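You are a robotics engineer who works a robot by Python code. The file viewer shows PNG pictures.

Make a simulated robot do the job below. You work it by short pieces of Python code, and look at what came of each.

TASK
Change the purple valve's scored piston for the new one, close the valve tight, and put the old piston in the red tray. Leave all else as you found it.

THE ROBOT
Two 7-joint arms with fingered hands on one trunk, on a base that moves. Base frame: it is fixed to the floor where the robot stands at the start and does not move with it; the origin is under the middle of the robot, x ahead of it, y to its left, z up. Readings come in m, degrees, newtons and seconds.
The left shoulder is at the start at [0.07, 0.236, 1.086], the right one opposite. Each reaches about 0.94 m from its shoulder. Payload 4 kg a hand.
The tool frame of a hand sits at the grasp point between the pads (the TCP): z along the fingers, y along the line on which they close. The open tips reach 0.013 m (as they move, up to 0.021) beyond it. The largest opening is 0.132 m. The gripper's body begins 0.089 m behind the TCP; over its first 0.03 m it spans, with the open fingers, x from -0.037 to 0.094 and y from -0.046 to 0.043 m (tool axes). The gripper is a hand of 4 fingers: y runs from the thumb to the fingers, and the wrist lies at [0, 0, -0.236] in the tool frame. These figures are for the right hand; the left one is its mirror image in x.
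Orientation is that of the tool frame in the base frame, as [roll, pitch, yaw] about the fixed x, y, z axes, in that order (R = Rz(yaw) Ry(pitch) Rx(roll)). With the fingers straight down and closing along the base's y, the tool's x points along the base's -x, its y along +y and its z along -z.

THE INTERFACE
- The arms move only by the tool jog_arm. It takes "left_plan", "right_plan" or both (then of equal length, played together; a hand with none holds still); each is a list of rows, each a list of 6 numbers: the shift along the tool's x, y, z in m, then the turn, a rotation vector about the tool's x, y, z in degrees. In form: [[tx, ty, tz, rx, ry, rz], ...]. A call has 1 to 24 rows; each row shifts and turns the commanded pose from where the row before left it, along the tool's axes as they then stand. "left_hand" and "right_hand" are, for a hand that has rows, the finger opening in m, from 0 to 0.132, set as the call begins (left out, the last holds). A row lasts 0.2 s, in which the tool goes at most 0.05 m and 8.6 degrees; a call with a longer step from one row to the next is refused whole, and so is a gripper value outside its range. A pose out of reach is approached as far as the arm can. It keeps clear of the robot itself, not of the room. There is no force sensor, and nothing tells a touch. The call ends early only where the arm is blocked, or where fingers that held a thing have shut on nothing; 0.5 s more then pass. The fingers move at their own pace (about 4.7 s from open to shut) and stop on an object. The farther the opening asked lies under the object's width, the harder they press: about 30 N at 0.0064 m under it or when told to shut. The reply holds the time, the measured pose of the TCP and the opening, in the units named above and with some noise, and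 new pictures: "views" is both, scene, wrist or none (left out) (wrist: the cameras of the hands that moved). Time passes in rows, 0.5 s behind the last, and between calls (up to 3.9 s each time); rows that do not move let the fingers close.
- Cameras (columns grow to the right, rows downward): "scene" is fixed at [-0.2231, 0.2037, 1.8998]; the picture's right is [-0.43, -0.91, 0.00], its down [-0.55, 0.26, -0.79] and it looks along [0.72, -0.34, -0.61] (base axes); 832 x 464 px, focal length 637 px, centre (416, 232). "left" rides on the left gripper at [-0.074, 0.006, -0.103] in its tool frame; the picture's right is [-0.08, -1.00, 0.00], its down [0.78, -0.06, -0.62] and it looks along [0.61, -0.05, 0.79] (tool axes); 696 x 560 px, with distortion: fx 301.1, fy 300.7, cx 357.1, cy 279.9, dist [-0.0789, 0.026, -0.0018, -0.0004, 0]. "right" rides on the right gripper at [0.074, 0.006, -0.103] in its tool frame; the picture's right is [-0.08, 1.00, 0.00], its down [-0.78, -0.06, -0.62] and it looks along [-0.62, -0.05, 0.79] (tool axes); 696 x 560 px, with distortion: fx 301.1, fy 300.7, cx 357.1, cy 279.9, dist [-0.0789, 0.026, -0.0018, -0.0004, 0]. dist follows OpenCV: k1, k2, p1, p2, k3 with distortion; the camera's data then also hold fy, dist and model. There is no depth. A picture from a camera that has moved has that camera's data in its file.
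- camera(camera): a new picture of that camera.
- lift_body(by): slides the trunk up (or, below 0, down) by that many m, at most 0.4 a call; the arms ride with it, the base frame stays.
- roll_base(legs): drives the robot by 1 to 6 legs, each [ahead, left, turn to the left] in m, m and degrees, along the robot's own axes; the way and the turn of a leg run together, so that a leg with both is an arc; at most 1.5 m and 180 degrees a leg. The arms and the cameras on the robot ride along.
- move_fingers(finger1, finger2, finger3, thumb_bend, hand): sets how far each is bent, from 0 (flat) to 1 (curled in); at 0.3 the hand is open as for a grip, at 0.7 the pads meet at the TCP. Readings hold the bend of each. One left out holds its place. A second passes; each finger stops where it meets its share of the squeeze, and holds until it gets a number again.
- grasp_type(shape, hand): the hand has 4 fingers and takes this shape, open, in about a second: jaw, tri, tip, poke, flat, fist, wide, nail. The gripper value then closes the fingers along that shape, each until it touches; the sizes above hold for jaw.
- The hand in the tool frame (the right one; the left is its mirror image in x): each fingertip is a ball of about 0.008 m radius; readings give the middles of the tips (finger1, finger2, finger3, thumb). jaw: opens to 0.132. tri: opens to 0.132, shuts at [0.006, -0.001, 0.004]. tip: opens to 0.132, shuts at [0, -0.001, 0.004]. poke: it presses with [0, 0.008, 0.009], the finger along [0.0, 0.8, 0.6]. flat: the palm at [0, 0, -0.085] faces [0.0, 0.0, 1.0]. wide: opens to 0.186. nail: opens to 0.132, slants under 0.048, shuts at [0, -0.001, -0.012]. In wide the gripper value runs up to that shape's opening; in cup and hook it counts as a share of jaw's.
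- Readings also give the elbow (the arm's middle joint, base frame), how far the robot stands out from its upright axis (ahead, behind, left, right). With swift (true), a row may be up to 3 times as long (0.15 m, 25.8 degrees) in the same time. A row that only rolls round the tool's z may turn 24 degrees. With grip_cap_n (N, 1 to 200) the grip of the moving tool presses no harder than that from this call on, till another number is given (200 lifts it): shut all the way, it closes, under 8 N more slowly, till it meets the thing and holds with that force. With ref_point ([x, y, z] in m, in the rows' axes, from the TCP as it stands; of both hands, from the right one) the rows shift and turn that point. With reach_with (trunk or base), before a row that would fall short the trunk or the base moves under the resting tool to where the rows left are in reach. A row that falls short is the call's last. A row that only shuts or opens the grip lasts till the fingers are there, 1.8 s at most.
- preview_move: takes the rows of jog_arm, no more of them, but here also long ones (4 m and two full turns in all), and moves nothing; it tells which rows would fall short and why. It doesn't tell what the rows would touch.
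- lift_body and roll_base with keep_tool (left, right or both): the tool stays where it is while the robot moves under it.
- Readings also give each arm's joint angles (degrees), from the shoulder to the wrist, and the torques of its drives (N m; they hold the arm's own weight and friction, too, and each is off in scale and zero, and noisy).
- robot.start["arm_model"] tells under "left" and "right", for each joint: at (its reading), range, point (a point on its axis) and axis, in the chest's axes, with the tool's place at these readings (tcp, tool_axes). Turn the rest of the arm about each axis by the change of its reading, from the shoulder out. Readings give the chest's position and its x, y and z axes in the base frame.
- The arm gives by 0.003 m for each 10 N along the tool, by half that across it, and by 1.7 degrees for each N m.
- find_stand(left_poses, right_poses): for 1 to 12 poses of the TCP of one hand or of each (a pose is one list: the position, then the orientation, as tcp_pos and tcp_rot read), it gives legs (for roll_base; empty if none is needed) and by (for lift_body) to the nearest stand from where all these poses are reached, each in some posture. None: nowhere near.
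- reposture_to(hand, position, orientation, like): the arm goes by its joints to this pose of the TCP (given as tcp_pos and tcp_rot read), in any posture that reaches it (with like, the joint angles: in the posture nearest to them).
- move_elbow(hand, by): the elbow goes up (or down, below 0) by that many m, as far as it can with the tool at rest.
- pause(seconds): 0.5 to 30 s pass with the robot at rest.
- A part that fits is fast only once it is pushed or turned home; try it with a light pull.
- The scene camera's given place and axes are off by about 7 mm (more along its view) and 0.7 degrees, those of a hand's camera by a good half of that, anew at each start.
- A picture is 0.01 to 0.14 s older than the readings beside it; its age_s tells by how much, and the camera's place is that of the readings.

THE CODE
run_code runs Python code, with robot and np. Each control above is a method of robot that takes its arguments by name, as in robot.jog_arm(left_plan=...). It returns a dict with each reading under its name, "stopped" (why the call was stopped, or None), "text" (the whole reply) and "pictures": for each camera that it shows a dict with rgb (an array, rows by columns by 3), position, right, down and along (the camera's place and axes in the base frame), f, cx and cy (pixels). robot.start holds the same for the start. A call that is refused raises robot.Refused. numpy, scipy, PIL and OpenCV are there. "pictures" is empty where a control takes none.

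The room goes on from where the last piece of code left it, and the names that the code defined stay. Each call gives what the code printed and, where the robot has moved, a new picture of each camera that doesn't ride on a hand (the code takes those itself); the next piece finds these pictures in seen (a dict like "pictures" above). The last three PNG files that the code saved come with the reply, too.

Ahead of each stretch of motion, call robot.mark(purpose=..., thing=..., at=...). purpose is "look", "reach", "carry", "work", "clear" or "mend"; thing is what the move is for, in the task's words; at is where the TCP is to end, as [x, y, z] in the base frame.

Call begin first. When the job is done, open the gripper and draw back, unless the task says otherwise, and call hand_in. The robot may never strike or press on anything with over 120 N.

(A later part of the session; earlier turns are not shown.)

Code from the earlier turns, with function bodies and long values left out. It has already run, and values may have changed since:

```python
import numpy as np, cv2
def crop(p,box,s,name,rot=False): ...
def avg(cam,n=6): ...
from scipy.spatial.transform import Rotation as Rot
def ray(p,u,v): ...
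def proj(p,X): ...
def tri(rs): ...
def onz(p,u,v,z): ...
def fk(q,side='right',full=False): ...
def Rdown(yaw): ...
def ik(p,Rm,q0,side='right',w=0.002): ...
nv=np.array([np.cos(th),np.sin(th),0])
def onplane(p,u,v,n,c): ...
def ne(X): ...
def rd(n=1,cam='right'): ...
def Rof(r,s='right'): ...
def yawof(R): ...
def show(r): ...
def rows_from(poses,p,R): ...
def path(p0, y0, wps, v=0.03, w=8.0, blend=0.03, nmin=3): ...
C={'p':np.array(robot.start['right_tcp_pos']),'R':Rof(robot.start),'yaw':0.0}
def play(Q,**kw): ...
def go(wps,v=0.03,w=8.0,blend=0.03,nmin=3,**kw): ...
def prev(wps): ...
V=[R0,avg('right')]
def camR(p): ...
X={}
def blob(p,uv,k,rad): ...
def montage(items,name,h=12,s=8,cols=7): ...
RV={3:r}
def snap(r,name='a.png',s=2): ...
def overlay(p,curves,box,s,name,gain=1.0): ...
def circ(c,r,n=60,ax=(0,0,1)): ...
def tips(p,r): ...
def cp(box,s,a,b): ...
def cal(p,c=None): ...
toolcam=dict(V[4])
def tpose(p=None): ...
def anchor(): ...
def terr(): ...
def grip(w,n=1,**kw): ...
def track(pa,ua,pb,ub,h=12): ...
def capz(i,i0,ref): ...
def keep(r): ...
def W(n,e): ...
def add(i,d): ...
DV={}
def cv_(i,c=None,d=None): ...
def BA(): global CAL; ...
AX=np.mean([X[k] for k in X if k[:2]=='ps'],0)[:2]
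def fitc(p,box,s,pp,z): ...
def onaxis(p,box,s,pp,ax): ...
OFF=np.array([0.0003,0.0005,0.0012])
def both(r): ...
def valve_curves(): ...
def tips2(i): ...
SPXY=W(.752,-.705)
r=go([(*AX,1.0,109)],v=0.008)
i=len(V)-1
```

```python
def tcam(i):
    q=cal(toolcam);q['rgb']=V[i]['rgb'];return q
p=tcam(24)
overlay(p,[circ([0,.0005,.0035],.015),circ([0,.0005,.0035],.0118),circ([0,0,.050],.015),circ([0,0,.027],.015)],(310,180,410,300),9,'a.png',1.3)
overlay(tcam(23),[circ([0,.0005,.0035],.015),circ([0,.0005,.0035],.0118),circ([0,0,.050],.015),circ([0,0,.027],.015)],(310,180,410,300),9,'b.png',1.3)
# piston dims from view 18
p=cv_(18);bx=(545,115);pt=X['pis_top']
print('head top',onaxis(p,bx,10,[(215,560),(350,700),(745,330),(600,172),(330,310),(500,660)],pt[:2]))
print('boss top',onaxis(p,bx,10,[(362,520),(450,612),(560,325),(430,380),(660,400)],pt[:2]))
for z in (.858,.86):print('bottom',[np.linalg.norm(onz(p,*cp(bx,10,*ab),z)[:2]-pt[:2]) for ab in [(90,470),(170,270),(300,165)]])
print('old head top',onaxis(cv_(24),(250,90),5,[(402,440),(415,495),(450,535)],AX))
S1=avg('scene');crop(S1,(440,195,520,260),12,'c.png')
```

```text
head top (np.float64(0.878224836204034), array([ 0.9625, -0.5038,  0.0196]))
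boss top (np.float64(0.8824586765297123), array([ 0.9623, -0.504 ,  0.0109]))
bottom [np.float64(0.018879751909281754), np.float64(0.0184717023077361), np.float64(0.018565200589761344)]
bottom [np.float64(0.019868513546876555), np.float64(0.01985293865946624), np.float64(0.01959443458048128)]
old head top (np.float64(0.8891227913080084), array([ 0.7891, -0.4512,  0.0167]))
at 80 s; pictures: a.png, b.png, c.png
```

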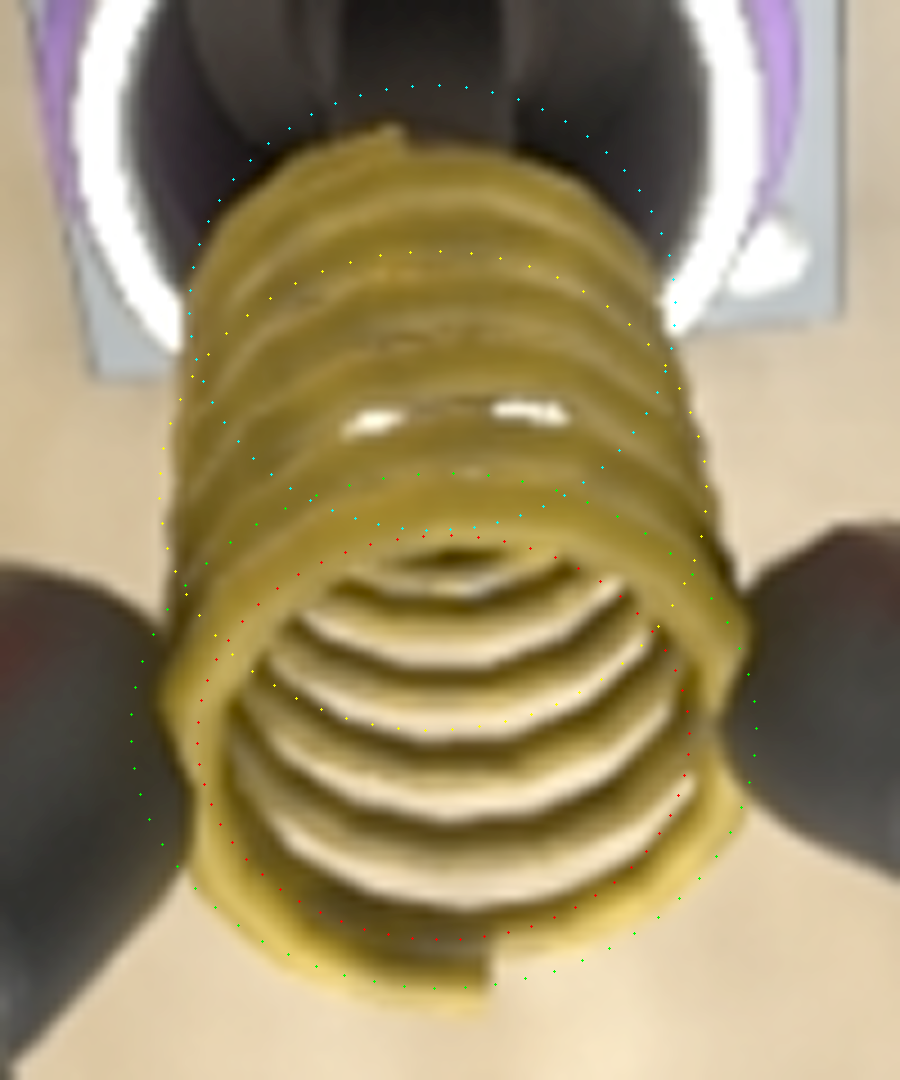

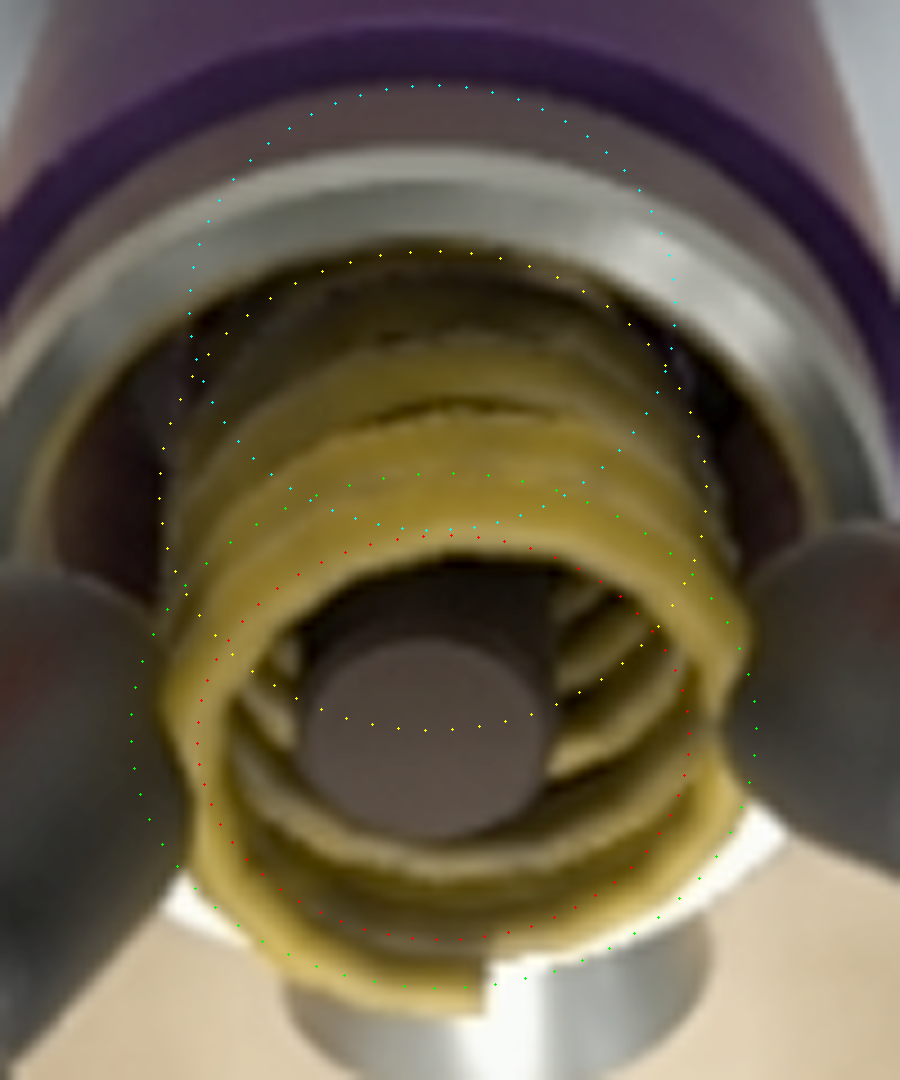

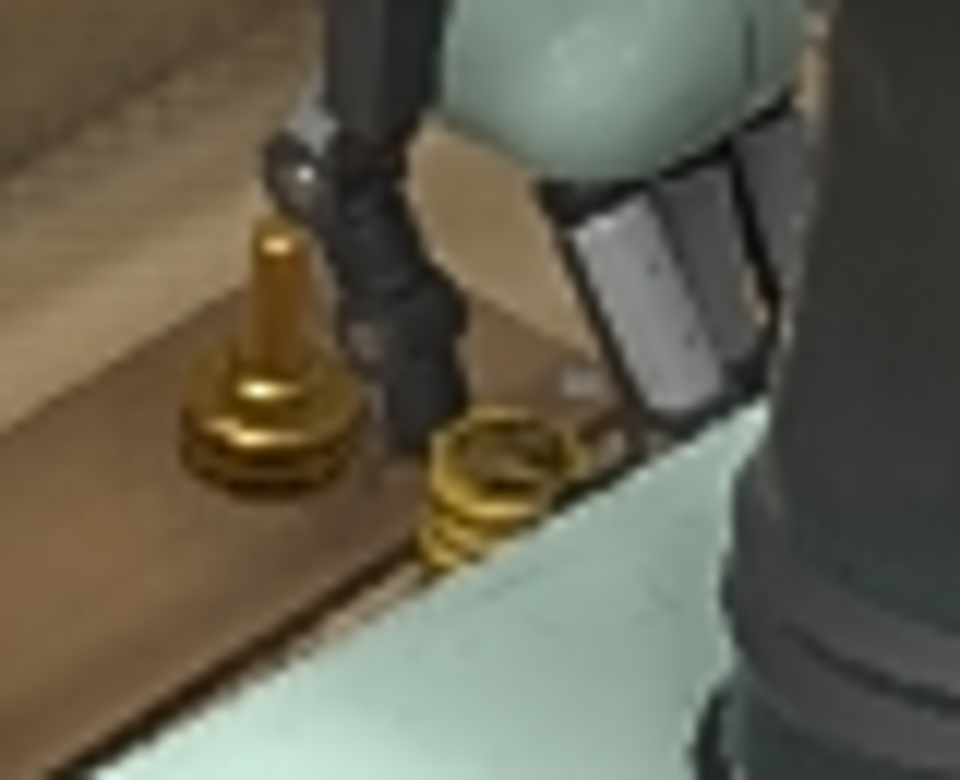

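```python
SPXY=W(.755,-.708)
robot.mark(purpose='carry',thing="valve's spring",at=[*SPXY,0.908])
Q=np.vstack([path(C['p'],C['yaw'],[(*SPXY,0.985,109),(*SPXY,0.912,109)],v=0.022,blend=0.05),[(*SPXY,0.9085,109),(*SPXY,0.9068,109)]]);print(len(Q))
r=play(Q);show(r);terr();print(both(r));snap(r)
i=len(V)-1;t=both(r)
overlay(cv_(i),[circ([*t[:2],.860],.015),circ([*t[:2],.864],.015)],(300,170,420,310),8,'b.png',1.5)
S1=avg('scene');crop(S1,(400,205,490,275),12,'c.png')
```

```text
14
stopped None
t 83.4
right_tcp_pos [0.9466, -0.4233, 0.9067]
right_tcp_rot [180.0, 0.0, -70.9]
right_width 0.0245
right_bend [0.19, 0.62, 0.27, 0.63]
right_fingertips [[0.0233, 0.0832, 0.0017], [0.0002, 0.0207, 0.0047], [-0.0231, 0.0782, 0.0043], [-0.0002, -0.0201, 0.0034]]
right_joint angles [-52.9, 141.3, 39.8, 102.7, -59.9, 21.8, -36.0]
right_joint torques [19.2, 4.62, 6.64, -1.97, 0.12, 0.0, 0.0]
right_elbow [0.7661, -0.6228, 1.3362]
chest position [0.3498, -0.2856, 1.1862]
robot x, y, heading [0.3487, -0.2855, 15.9]
cam-derived tcp [ 0.9463 -0.4227  0.9068] err mm [1.6 0.3 0. ] deg [-0.19 -0.04  0.09]
[ 0.9464 -0.423   0.9068]
view 25
at 83 s; pictures: scene, a.png, b.png, c.png
```

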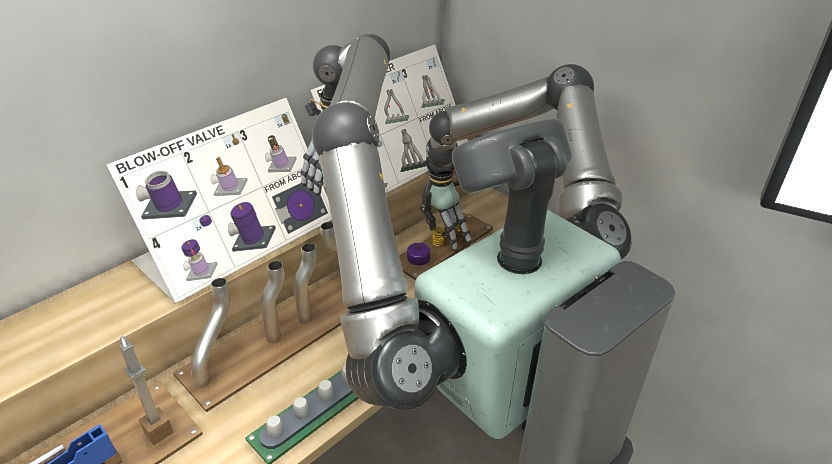

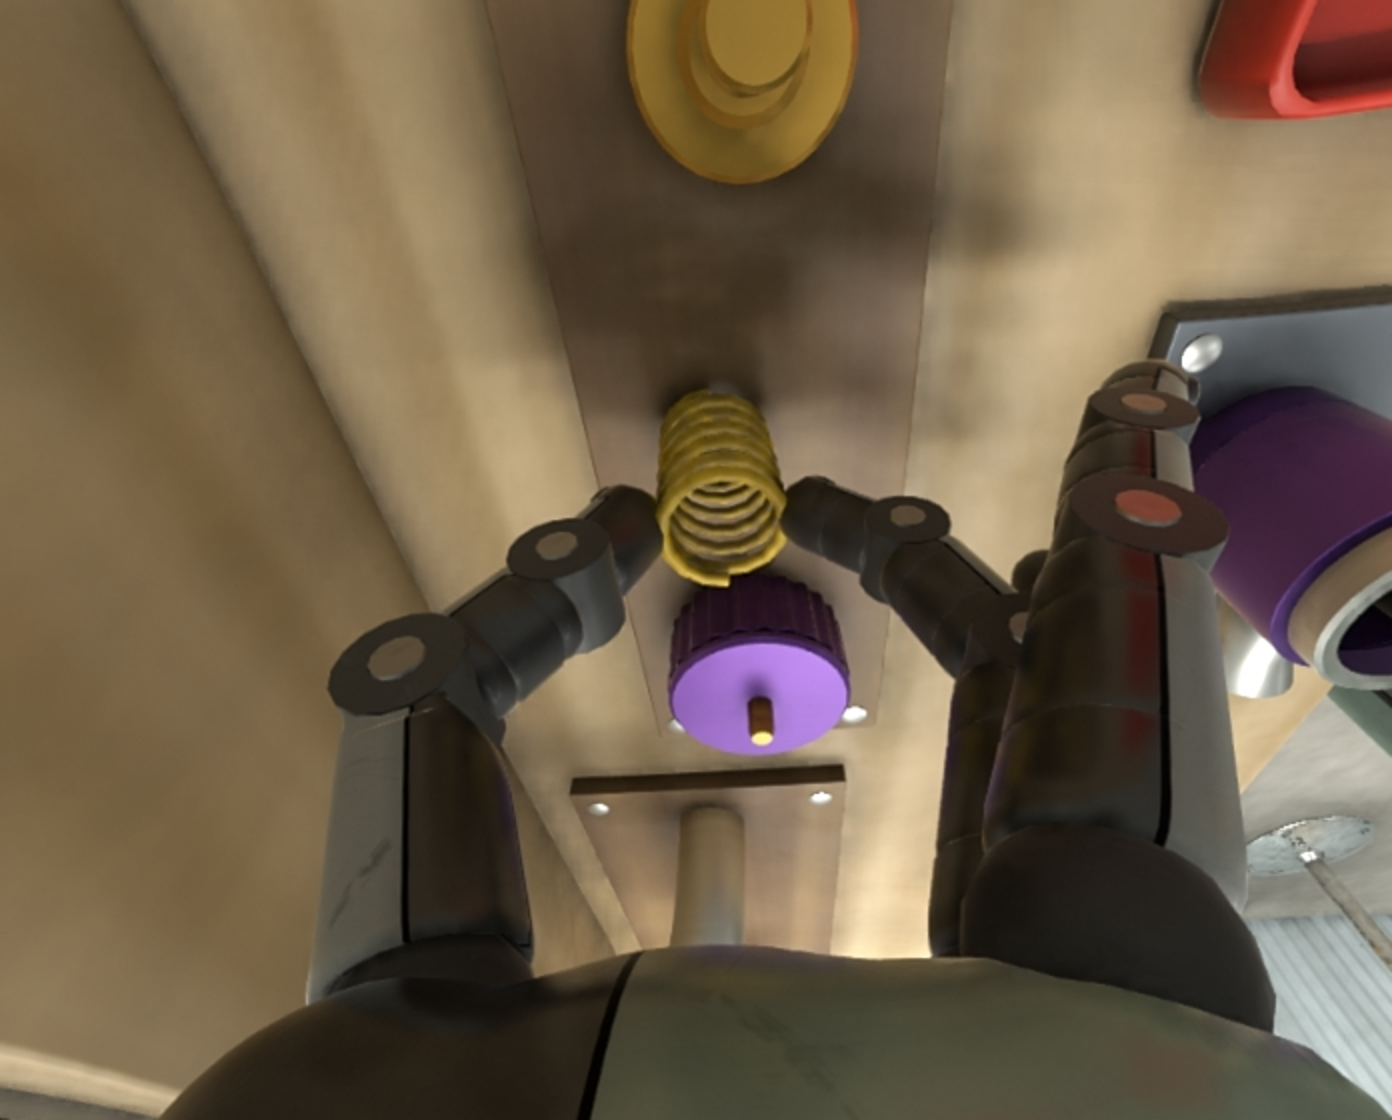

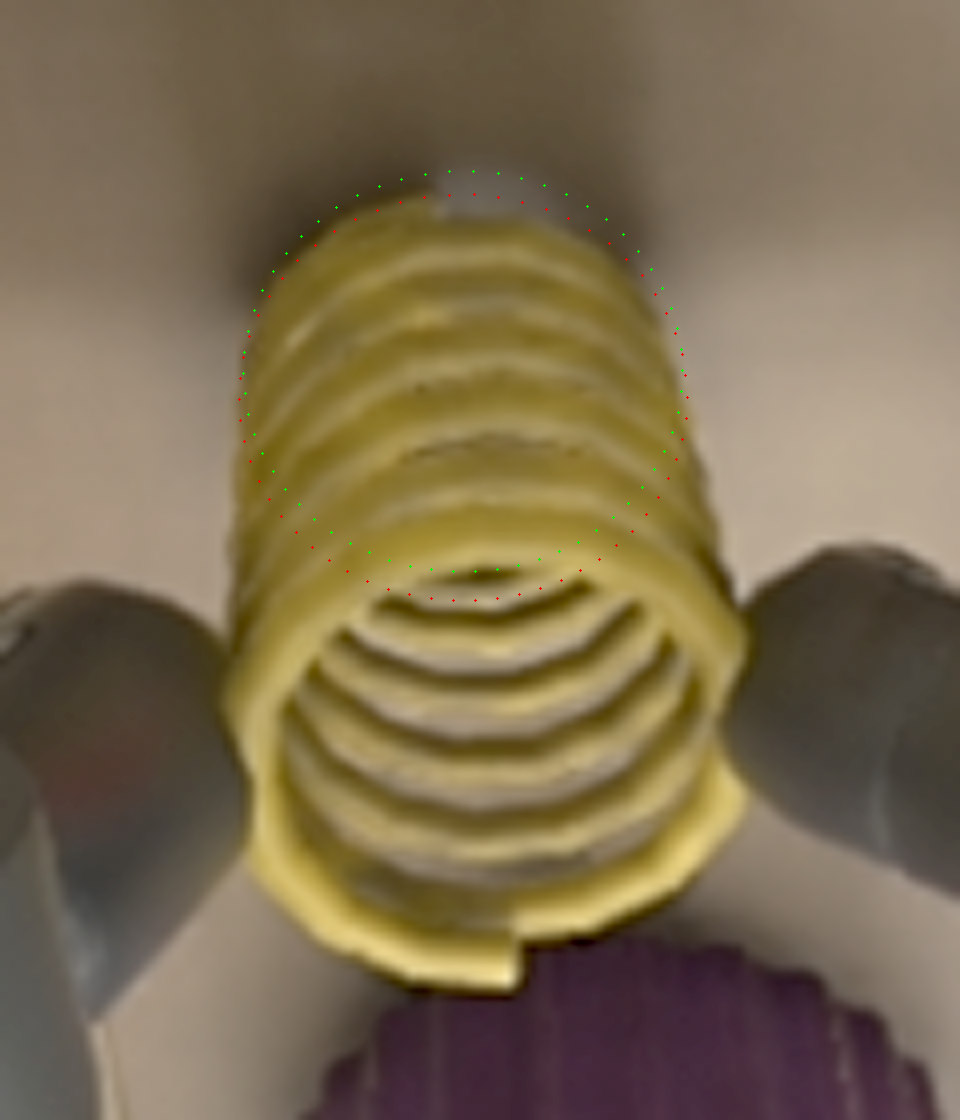

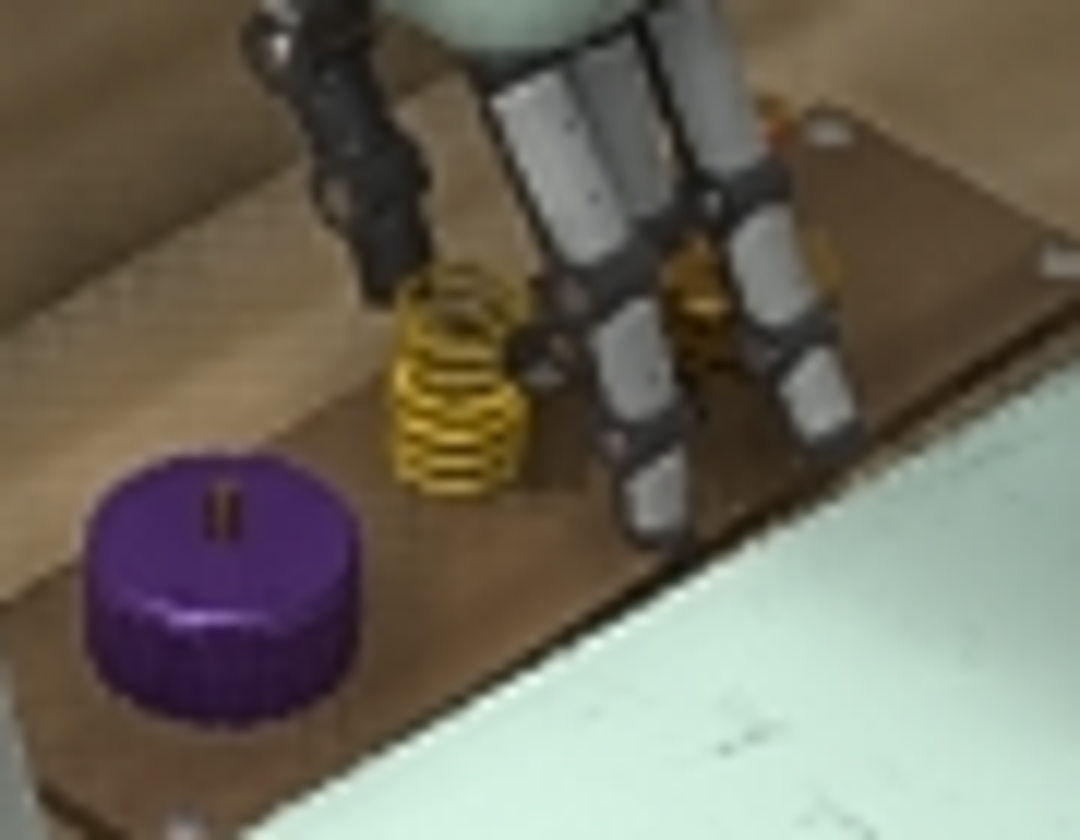

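```python
robot.mark(purpose='clear',thing="valve's spring",at=[*SPXY,0.907])
r=grip(0.042);show(r);print(both(r));snap(r)
crop(V[-1],(300,170,420,310),8,'b.png')
```

```text
stopped None
t 84.9
right_tcp_pos [0.9455, -0.4232, 0.9063]
right_tcp_rot [180.0, 0.0, -70.9]
right_width 0.0416
right_bend [0.03, 0.57, 0.02, 0.57]
right_fingertips [[0.0237, 0.1016, -0.0111], [0.0008, 0.0289, 0.0052], [-0.0233, 0.1015, -0.0113], [0.0004, -0.0302, 0.0046]]
right_joint angles [-52.9, 141.2, 39.8, 102.8, -59.9, 21.8, -35.9]
right_joint torques [19.29, 4.46, 6.77, -2.29, 0.02, 0.07, -0.04]
right_elbow [0.7661, -0.6228, 1.3362]
chest position [0.3497, -0.2855, 1.1862]
robot x, y, heading [0.3487, -0.2855, 15.9]
[ 0.9451 -0.4223  0.9065]
view 26
at 85 s; pictures: scene, a.png, b.png
```

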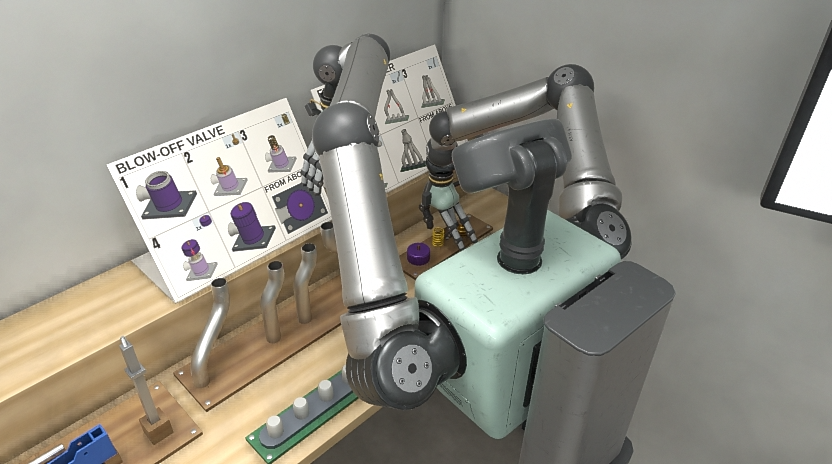

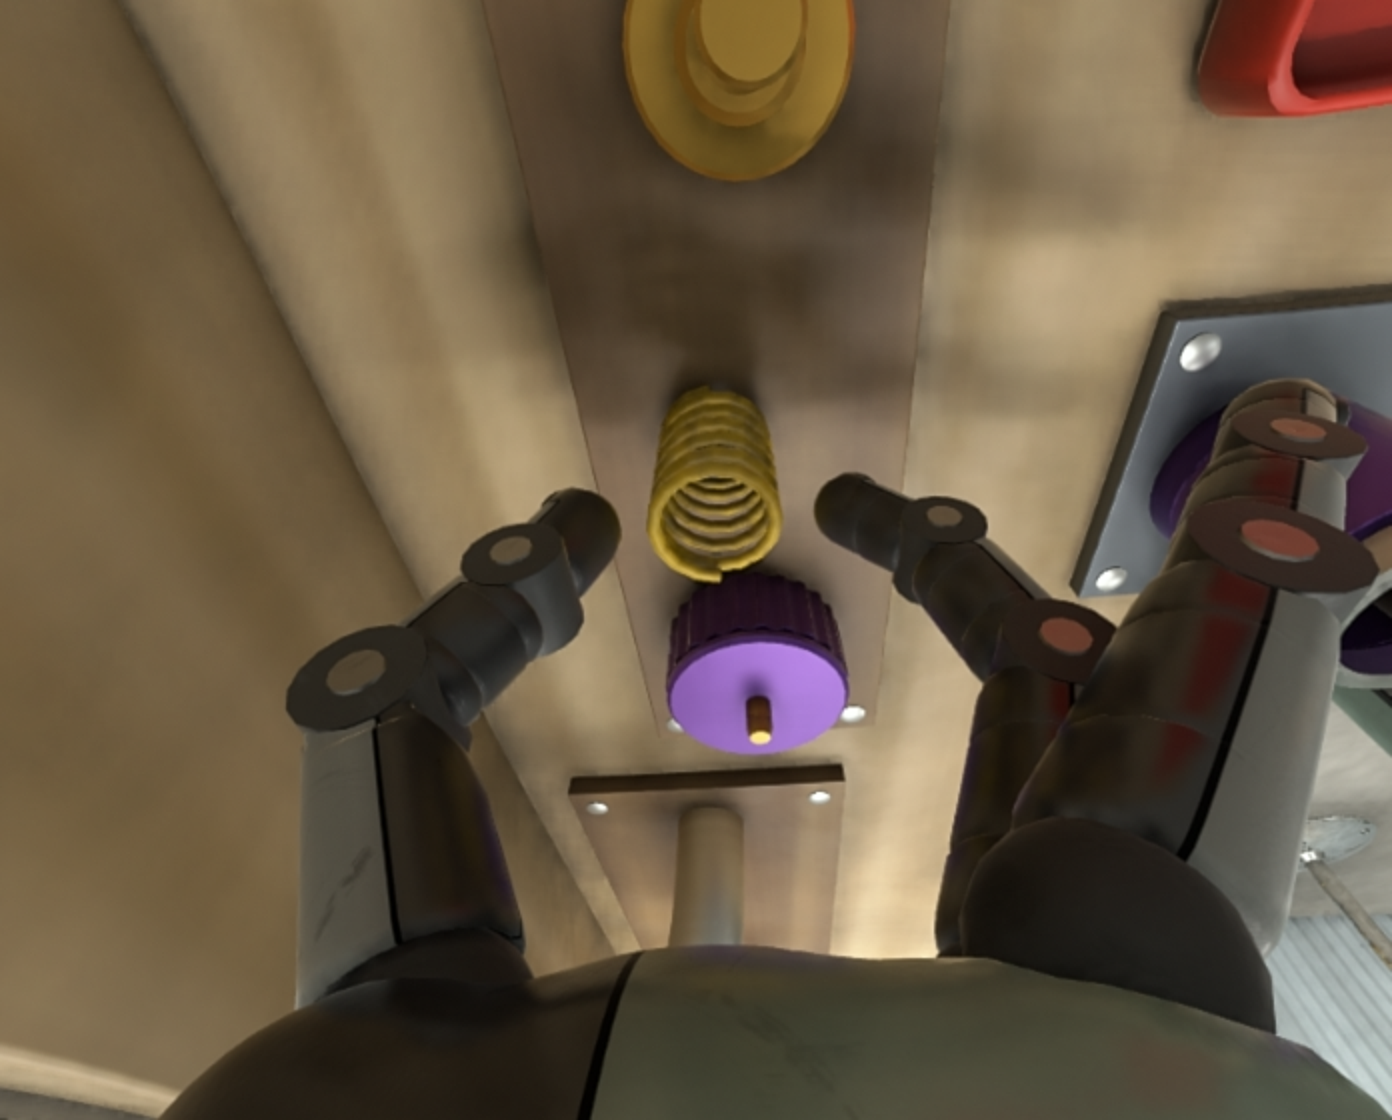

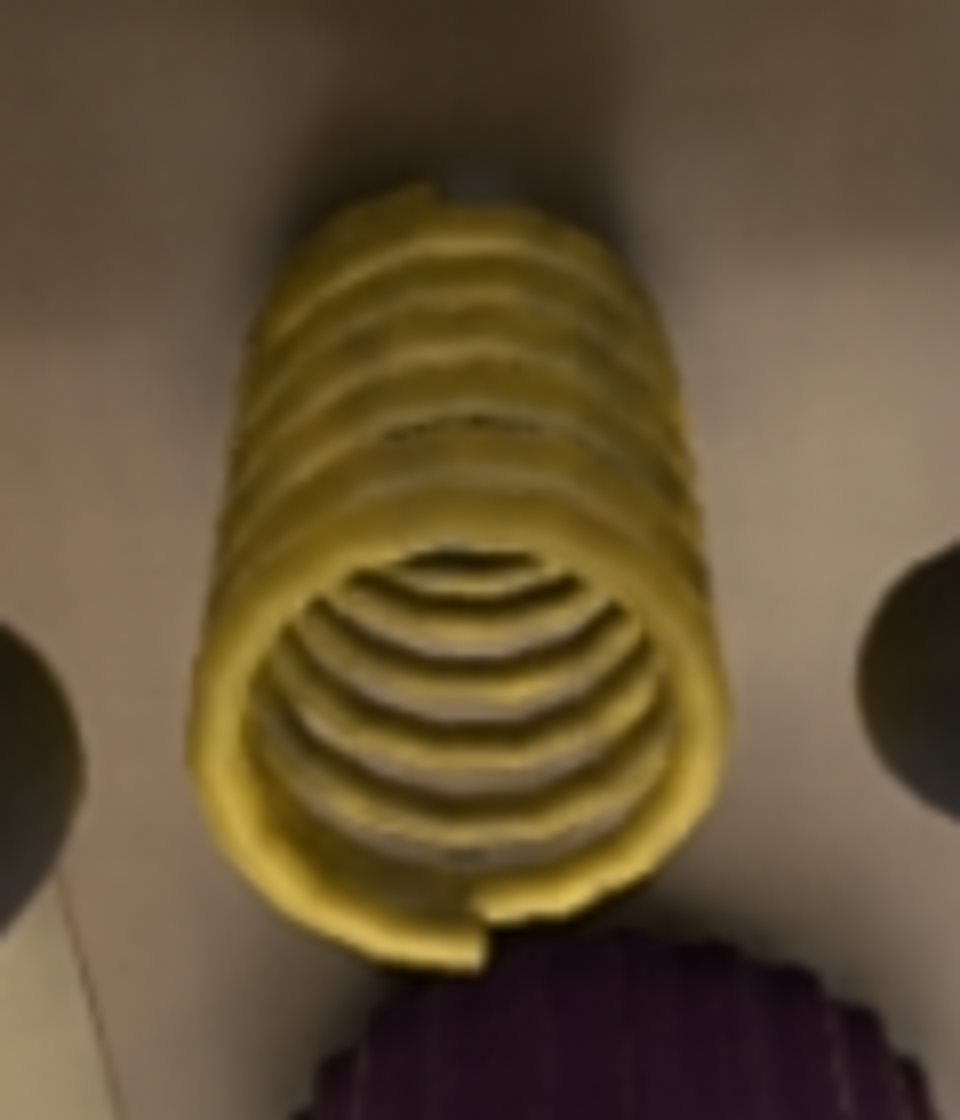

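```python
SP_CMD=C['p'].copy();SP_VIEW=26
robot.mark(purpose='reach',thing="scored piston",at=[*AX,0.934])
Q=path(C['p'],C['yaw'],[(*SPXY,0.975,109),(*(AX+[0.0002,0.0005]),0.975,109),(*(AX+[0.0002,0.0005]),0.9375,109)],v=0.02,blend=0.03);print(Q)
r=play(Q[:3]);r=play(Q[3:],right_hand=0.019);show(r);terr();print(both(r));snap(r)
i=len(V)-1
overlay(cv_(i),valve_curves()+tips2(i)+[circ([*AX,.931],.0063,24)],(250,110,470,330),5,'b.png',1.5)
```

```text
[[  0.9447  -0.423    0.9147 109.    ]
 [  0.9447  -0.423    0.9306 109.    ]
 [  0.9444  -0.423    0.9503 109.    ]
 [  0.9367  -0.4244   0.968  109.    ]
 [  0.9188  -0.4276   0.9749 109.    ]
 [  0.8993  -0.4311   0.975  109.    ]
 [  0.8798  -0.4346   0.975  109.    ]
 [  0.8604  -0.438    0.975  109.    ]
 [  0.8409  -0.4415   0.975  109.    ]
 [  0.8214  -0.445    0.975  109.    ]
 [  0.802   -0.4485   0.9734 109.    ]
 [  0.7879  -0.451    0.9612 109.    ]
 [  0.7873  -0.4511   0.9454 109.    ]
 [  0.7873  -0.4511   0.9375 109.    ]]
stopped None
t 88.5
right_tcp_pos [0.7864, -0.4526, 0.9373]
right_tcp_rot [180.0, 0.1, -70.9]
right_width 0.0181
right_bend [0.02, 0.64, 0.01, 0.64]
right_fingertips [[0.0237, 0.1009, -0.0104], [-0.0003, 0.0174, 0.0062], [-0.0232, 0.1018, -0.0113], [-0.0003, -0.0199, 0.0034]]
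right_joint angles [-38.5, 125.6, 42.0, 137.4, -68.0, 16.2, -19.2]
right_joint torques [13.02, 7.28, 6.22, -1.18, 0.1, 0.05, -0.02]
right_elbow [0.7014, -0.7091, 1.3421]
chest position [0.3497, -0.2854, 1.1854]
robot x, y, heading [0.3487, -0.2855, 15.9]
cam-derived tcp [ 0.786  -0.4528  0.9372] err mm [-1.3 -1.6 -0.3] deg [0.04 0.05 0.03]
[ 0.7862 -0.4527  0.9372]
view 27
at 89 s; pictures: scene, a.png, b.png
```

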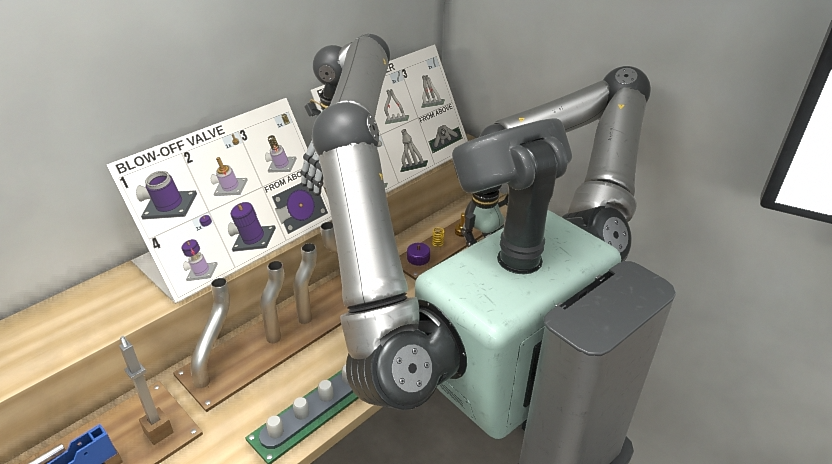

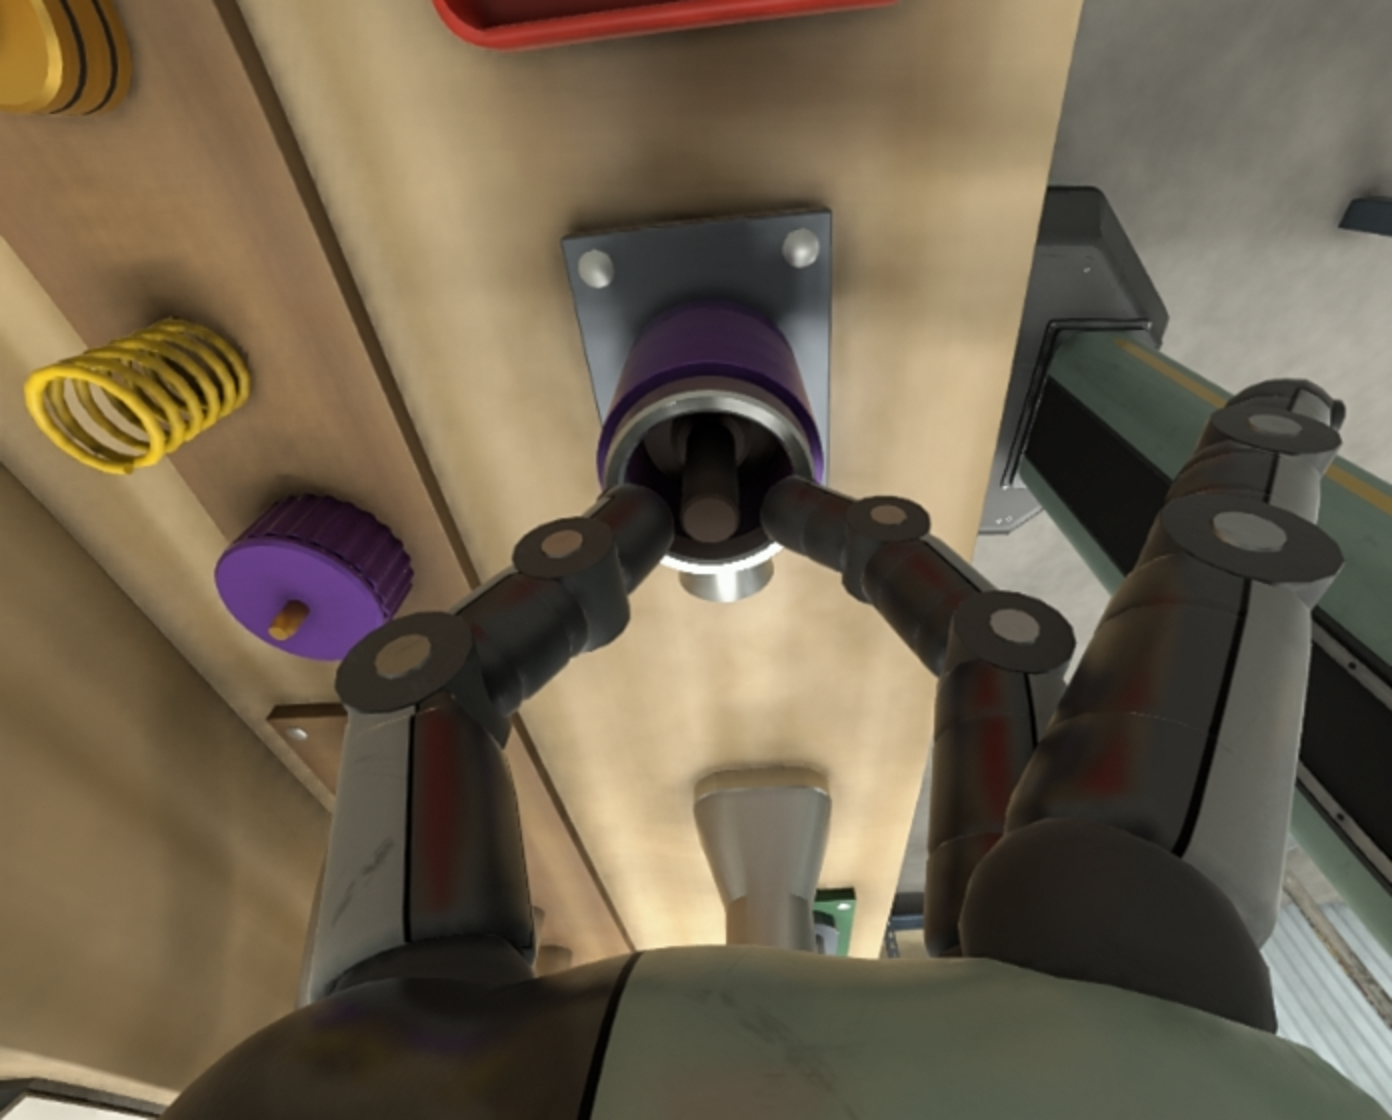

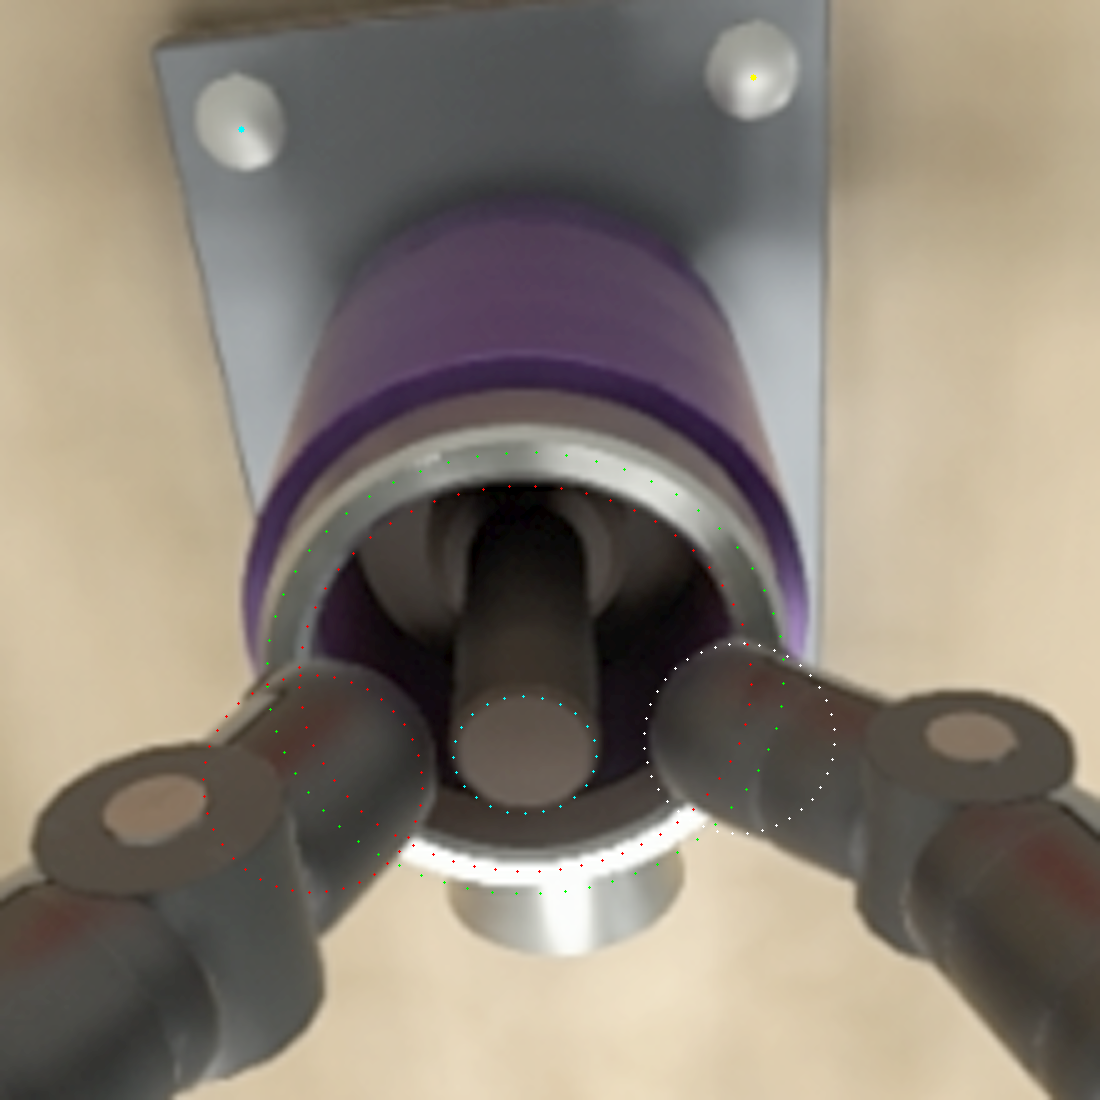

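```python
VC=C['p'][:2]+0.0014*nv[:2]
r=go([(*VC,0.9328,109)],nmin=2,right_hand=0.0155);print(both(r));keep(r)
r=grip(0.0,grip_cap_n=14);show(r);print(both(r));snap(r)
i=len(V)-1
overlay(cv_(i),valve_curves()+tips2(i)+[circ([*AX,.931],.0063,24)],(250,110,470,330),5,'b.png',1.5)
```

```text
rows 2 err [-0.5369 -0.7332  0.6   ] [0.09 0.03 0.1 ]
[ 0.7883 -0.4507  0.9335]
stopped None
t 90.7
right_tcp_pos [0.7874, -0.4513, 0.9329]
right_tcp_rot [180.0, 0.1, -70.9]
right_width 0.0091
right_bend [0.13, 0.68, 0.14, 0.67]
right_fingertips [[0.0231, 0.0915, -0.0022], [0.0002, 0.0122, 0.0044], [-0.023, 0.0907, -0.0019], [-0.0002, -0.0133, 0.0033]]
right_joint angles [-39.2, 125.8, 41.6, 137.1, -67.5, 15.4, -19.4]
right_joint torques [12.89, 7.41, 6.37, -1.61, 0.09, 0.01, -0.08]
right_elbow [0.7013, -0.7093, 1.341]
chest position [0.3498, -0.2853, 1.1854]
robot x, y, heading [0.3487, -0.2855, 15.9]
[ 0.7877 -0.4517  0.9328]
view 29
at 91 s; pictures: scene, a.png, b.png
```

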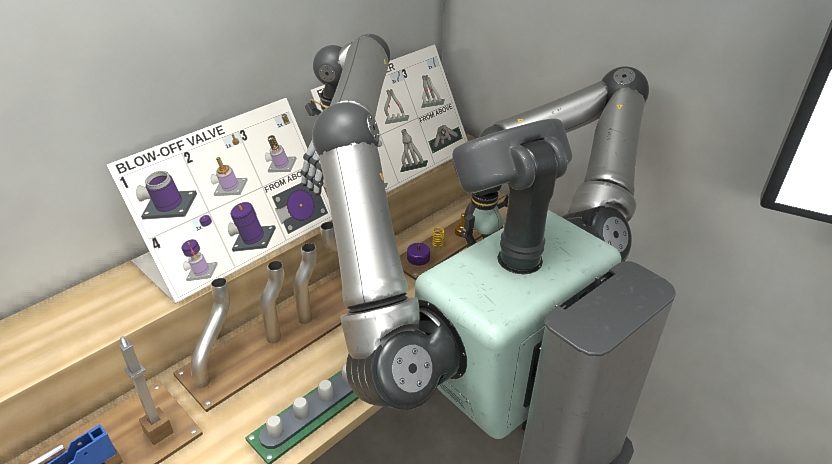

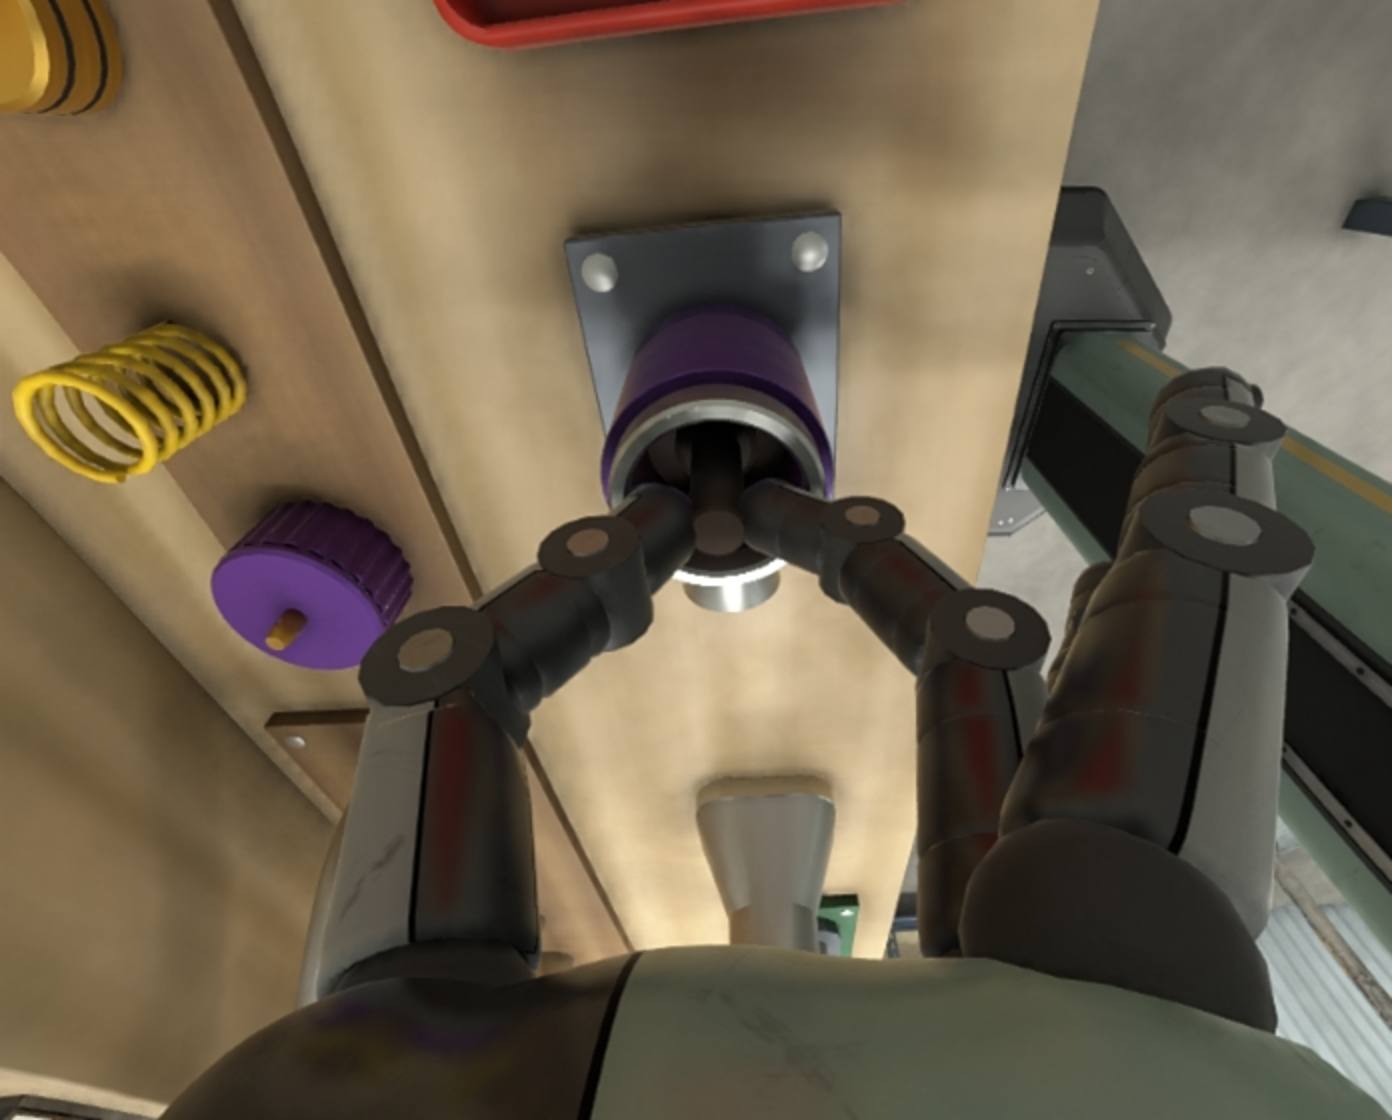

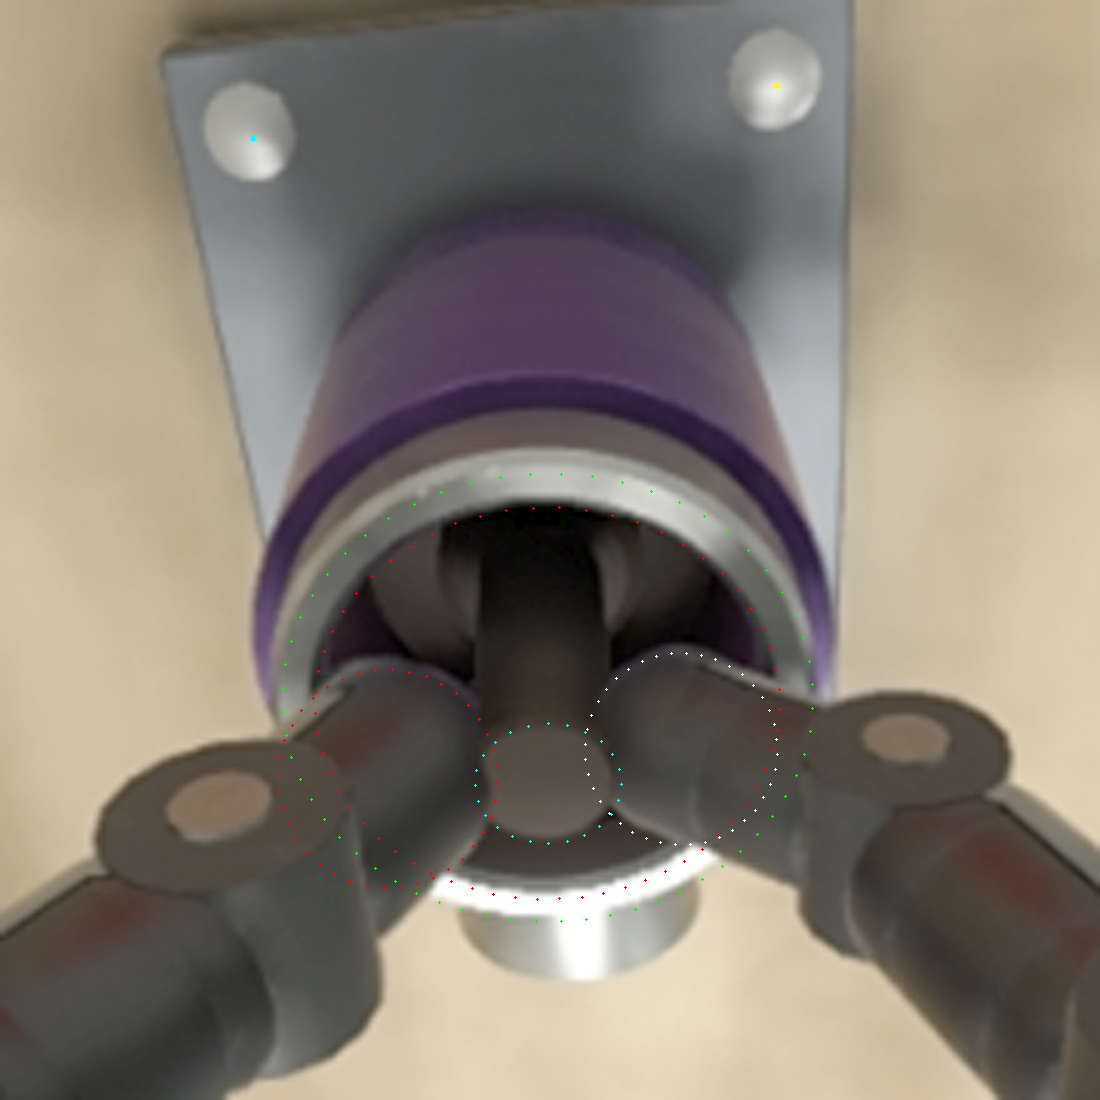

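```python
cs=[onz(cv_(3),a/2-.5,b/2-.5,.872) for a,b in [(347,285),(610,232),(660,452),(437,483)]];print([ne(c) for c in cs])
cs4=[onz(cv_(4),a/2-.5,b/2-.5,.872) for a,b in [(630,566),(866,535),(867,716),(682,732)]];print([ne(c) for c in cs4])
TR=np.mean(cs+cs4,0)[:2];print(TR)
robot.mark(purpose='carry',thing="scored piston",at=[*TR,0.917])
r=go([(*VC,1.002,109)],v=0.008);show(r);print(both(r));snap(r)
i=len(V)-1
overlay(tcam(i),[circ([0,0,.002],.0063,24),circ([0,0,.0445],.0196),circ([0,0,.063],.0196)],(290,130,430,300),7,'b.png',1.7)
```

```text
[array([ 0.5411, -0.9024,  0.872 ]), array([ 0.5383, -0.7746,  0.872 ]), array([ 0.6482, -0.7732,  0.872 ]), array([ 0.6497, -0.9036,  0.872 ])]
[array([ 0.5399, -0.775 ,  0.872 ]), array([ 0.6478, -0.7725,  0.872 ]), array([ 0.6501, -0.9039,  0.872 ]), array([ 0.5409, -0.9035,  0.872 ])]
[ 0.8355 -0.5988]
rows 11 err [0.2631 0.4668 1.8   ] [0.09 0.03 0.1 ]
stopped None
t 93.3
right_tcp_pos [0.7889, -0.4502, 1.0038]
right_tcp_rot [180.0, 0.1, -70.9]
right_width 0.0092
right_bend [0.24, 0.68, 0.16, 0.67]
right_fingertips [[0.0232, 0.0803, 0.0034], [0.0002, 0.0122, 0.0044], [-0.0232, 0.0871, -0.0005], [-0.0002, -0.0133, 0.0033]]
right_joint angles [-26.8, 127.6, 41.7, 135.8, -70.3, 28.1, -20.5]
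right_joint torques [11.98, 7.85, 6.24, -3.15, 0.0, 0.13, -0.06]
right_elbow [0.6684, -0.71, 1.3797]
chest position [0.3498, -0.2853, 1.1853]
robot x, y, heading [0.3487, -0.2855, 15.9]
[ 0.7893 -0.4509  1.0035]
view 30
at 93 s; pictures: scene, a.png, b.png
```

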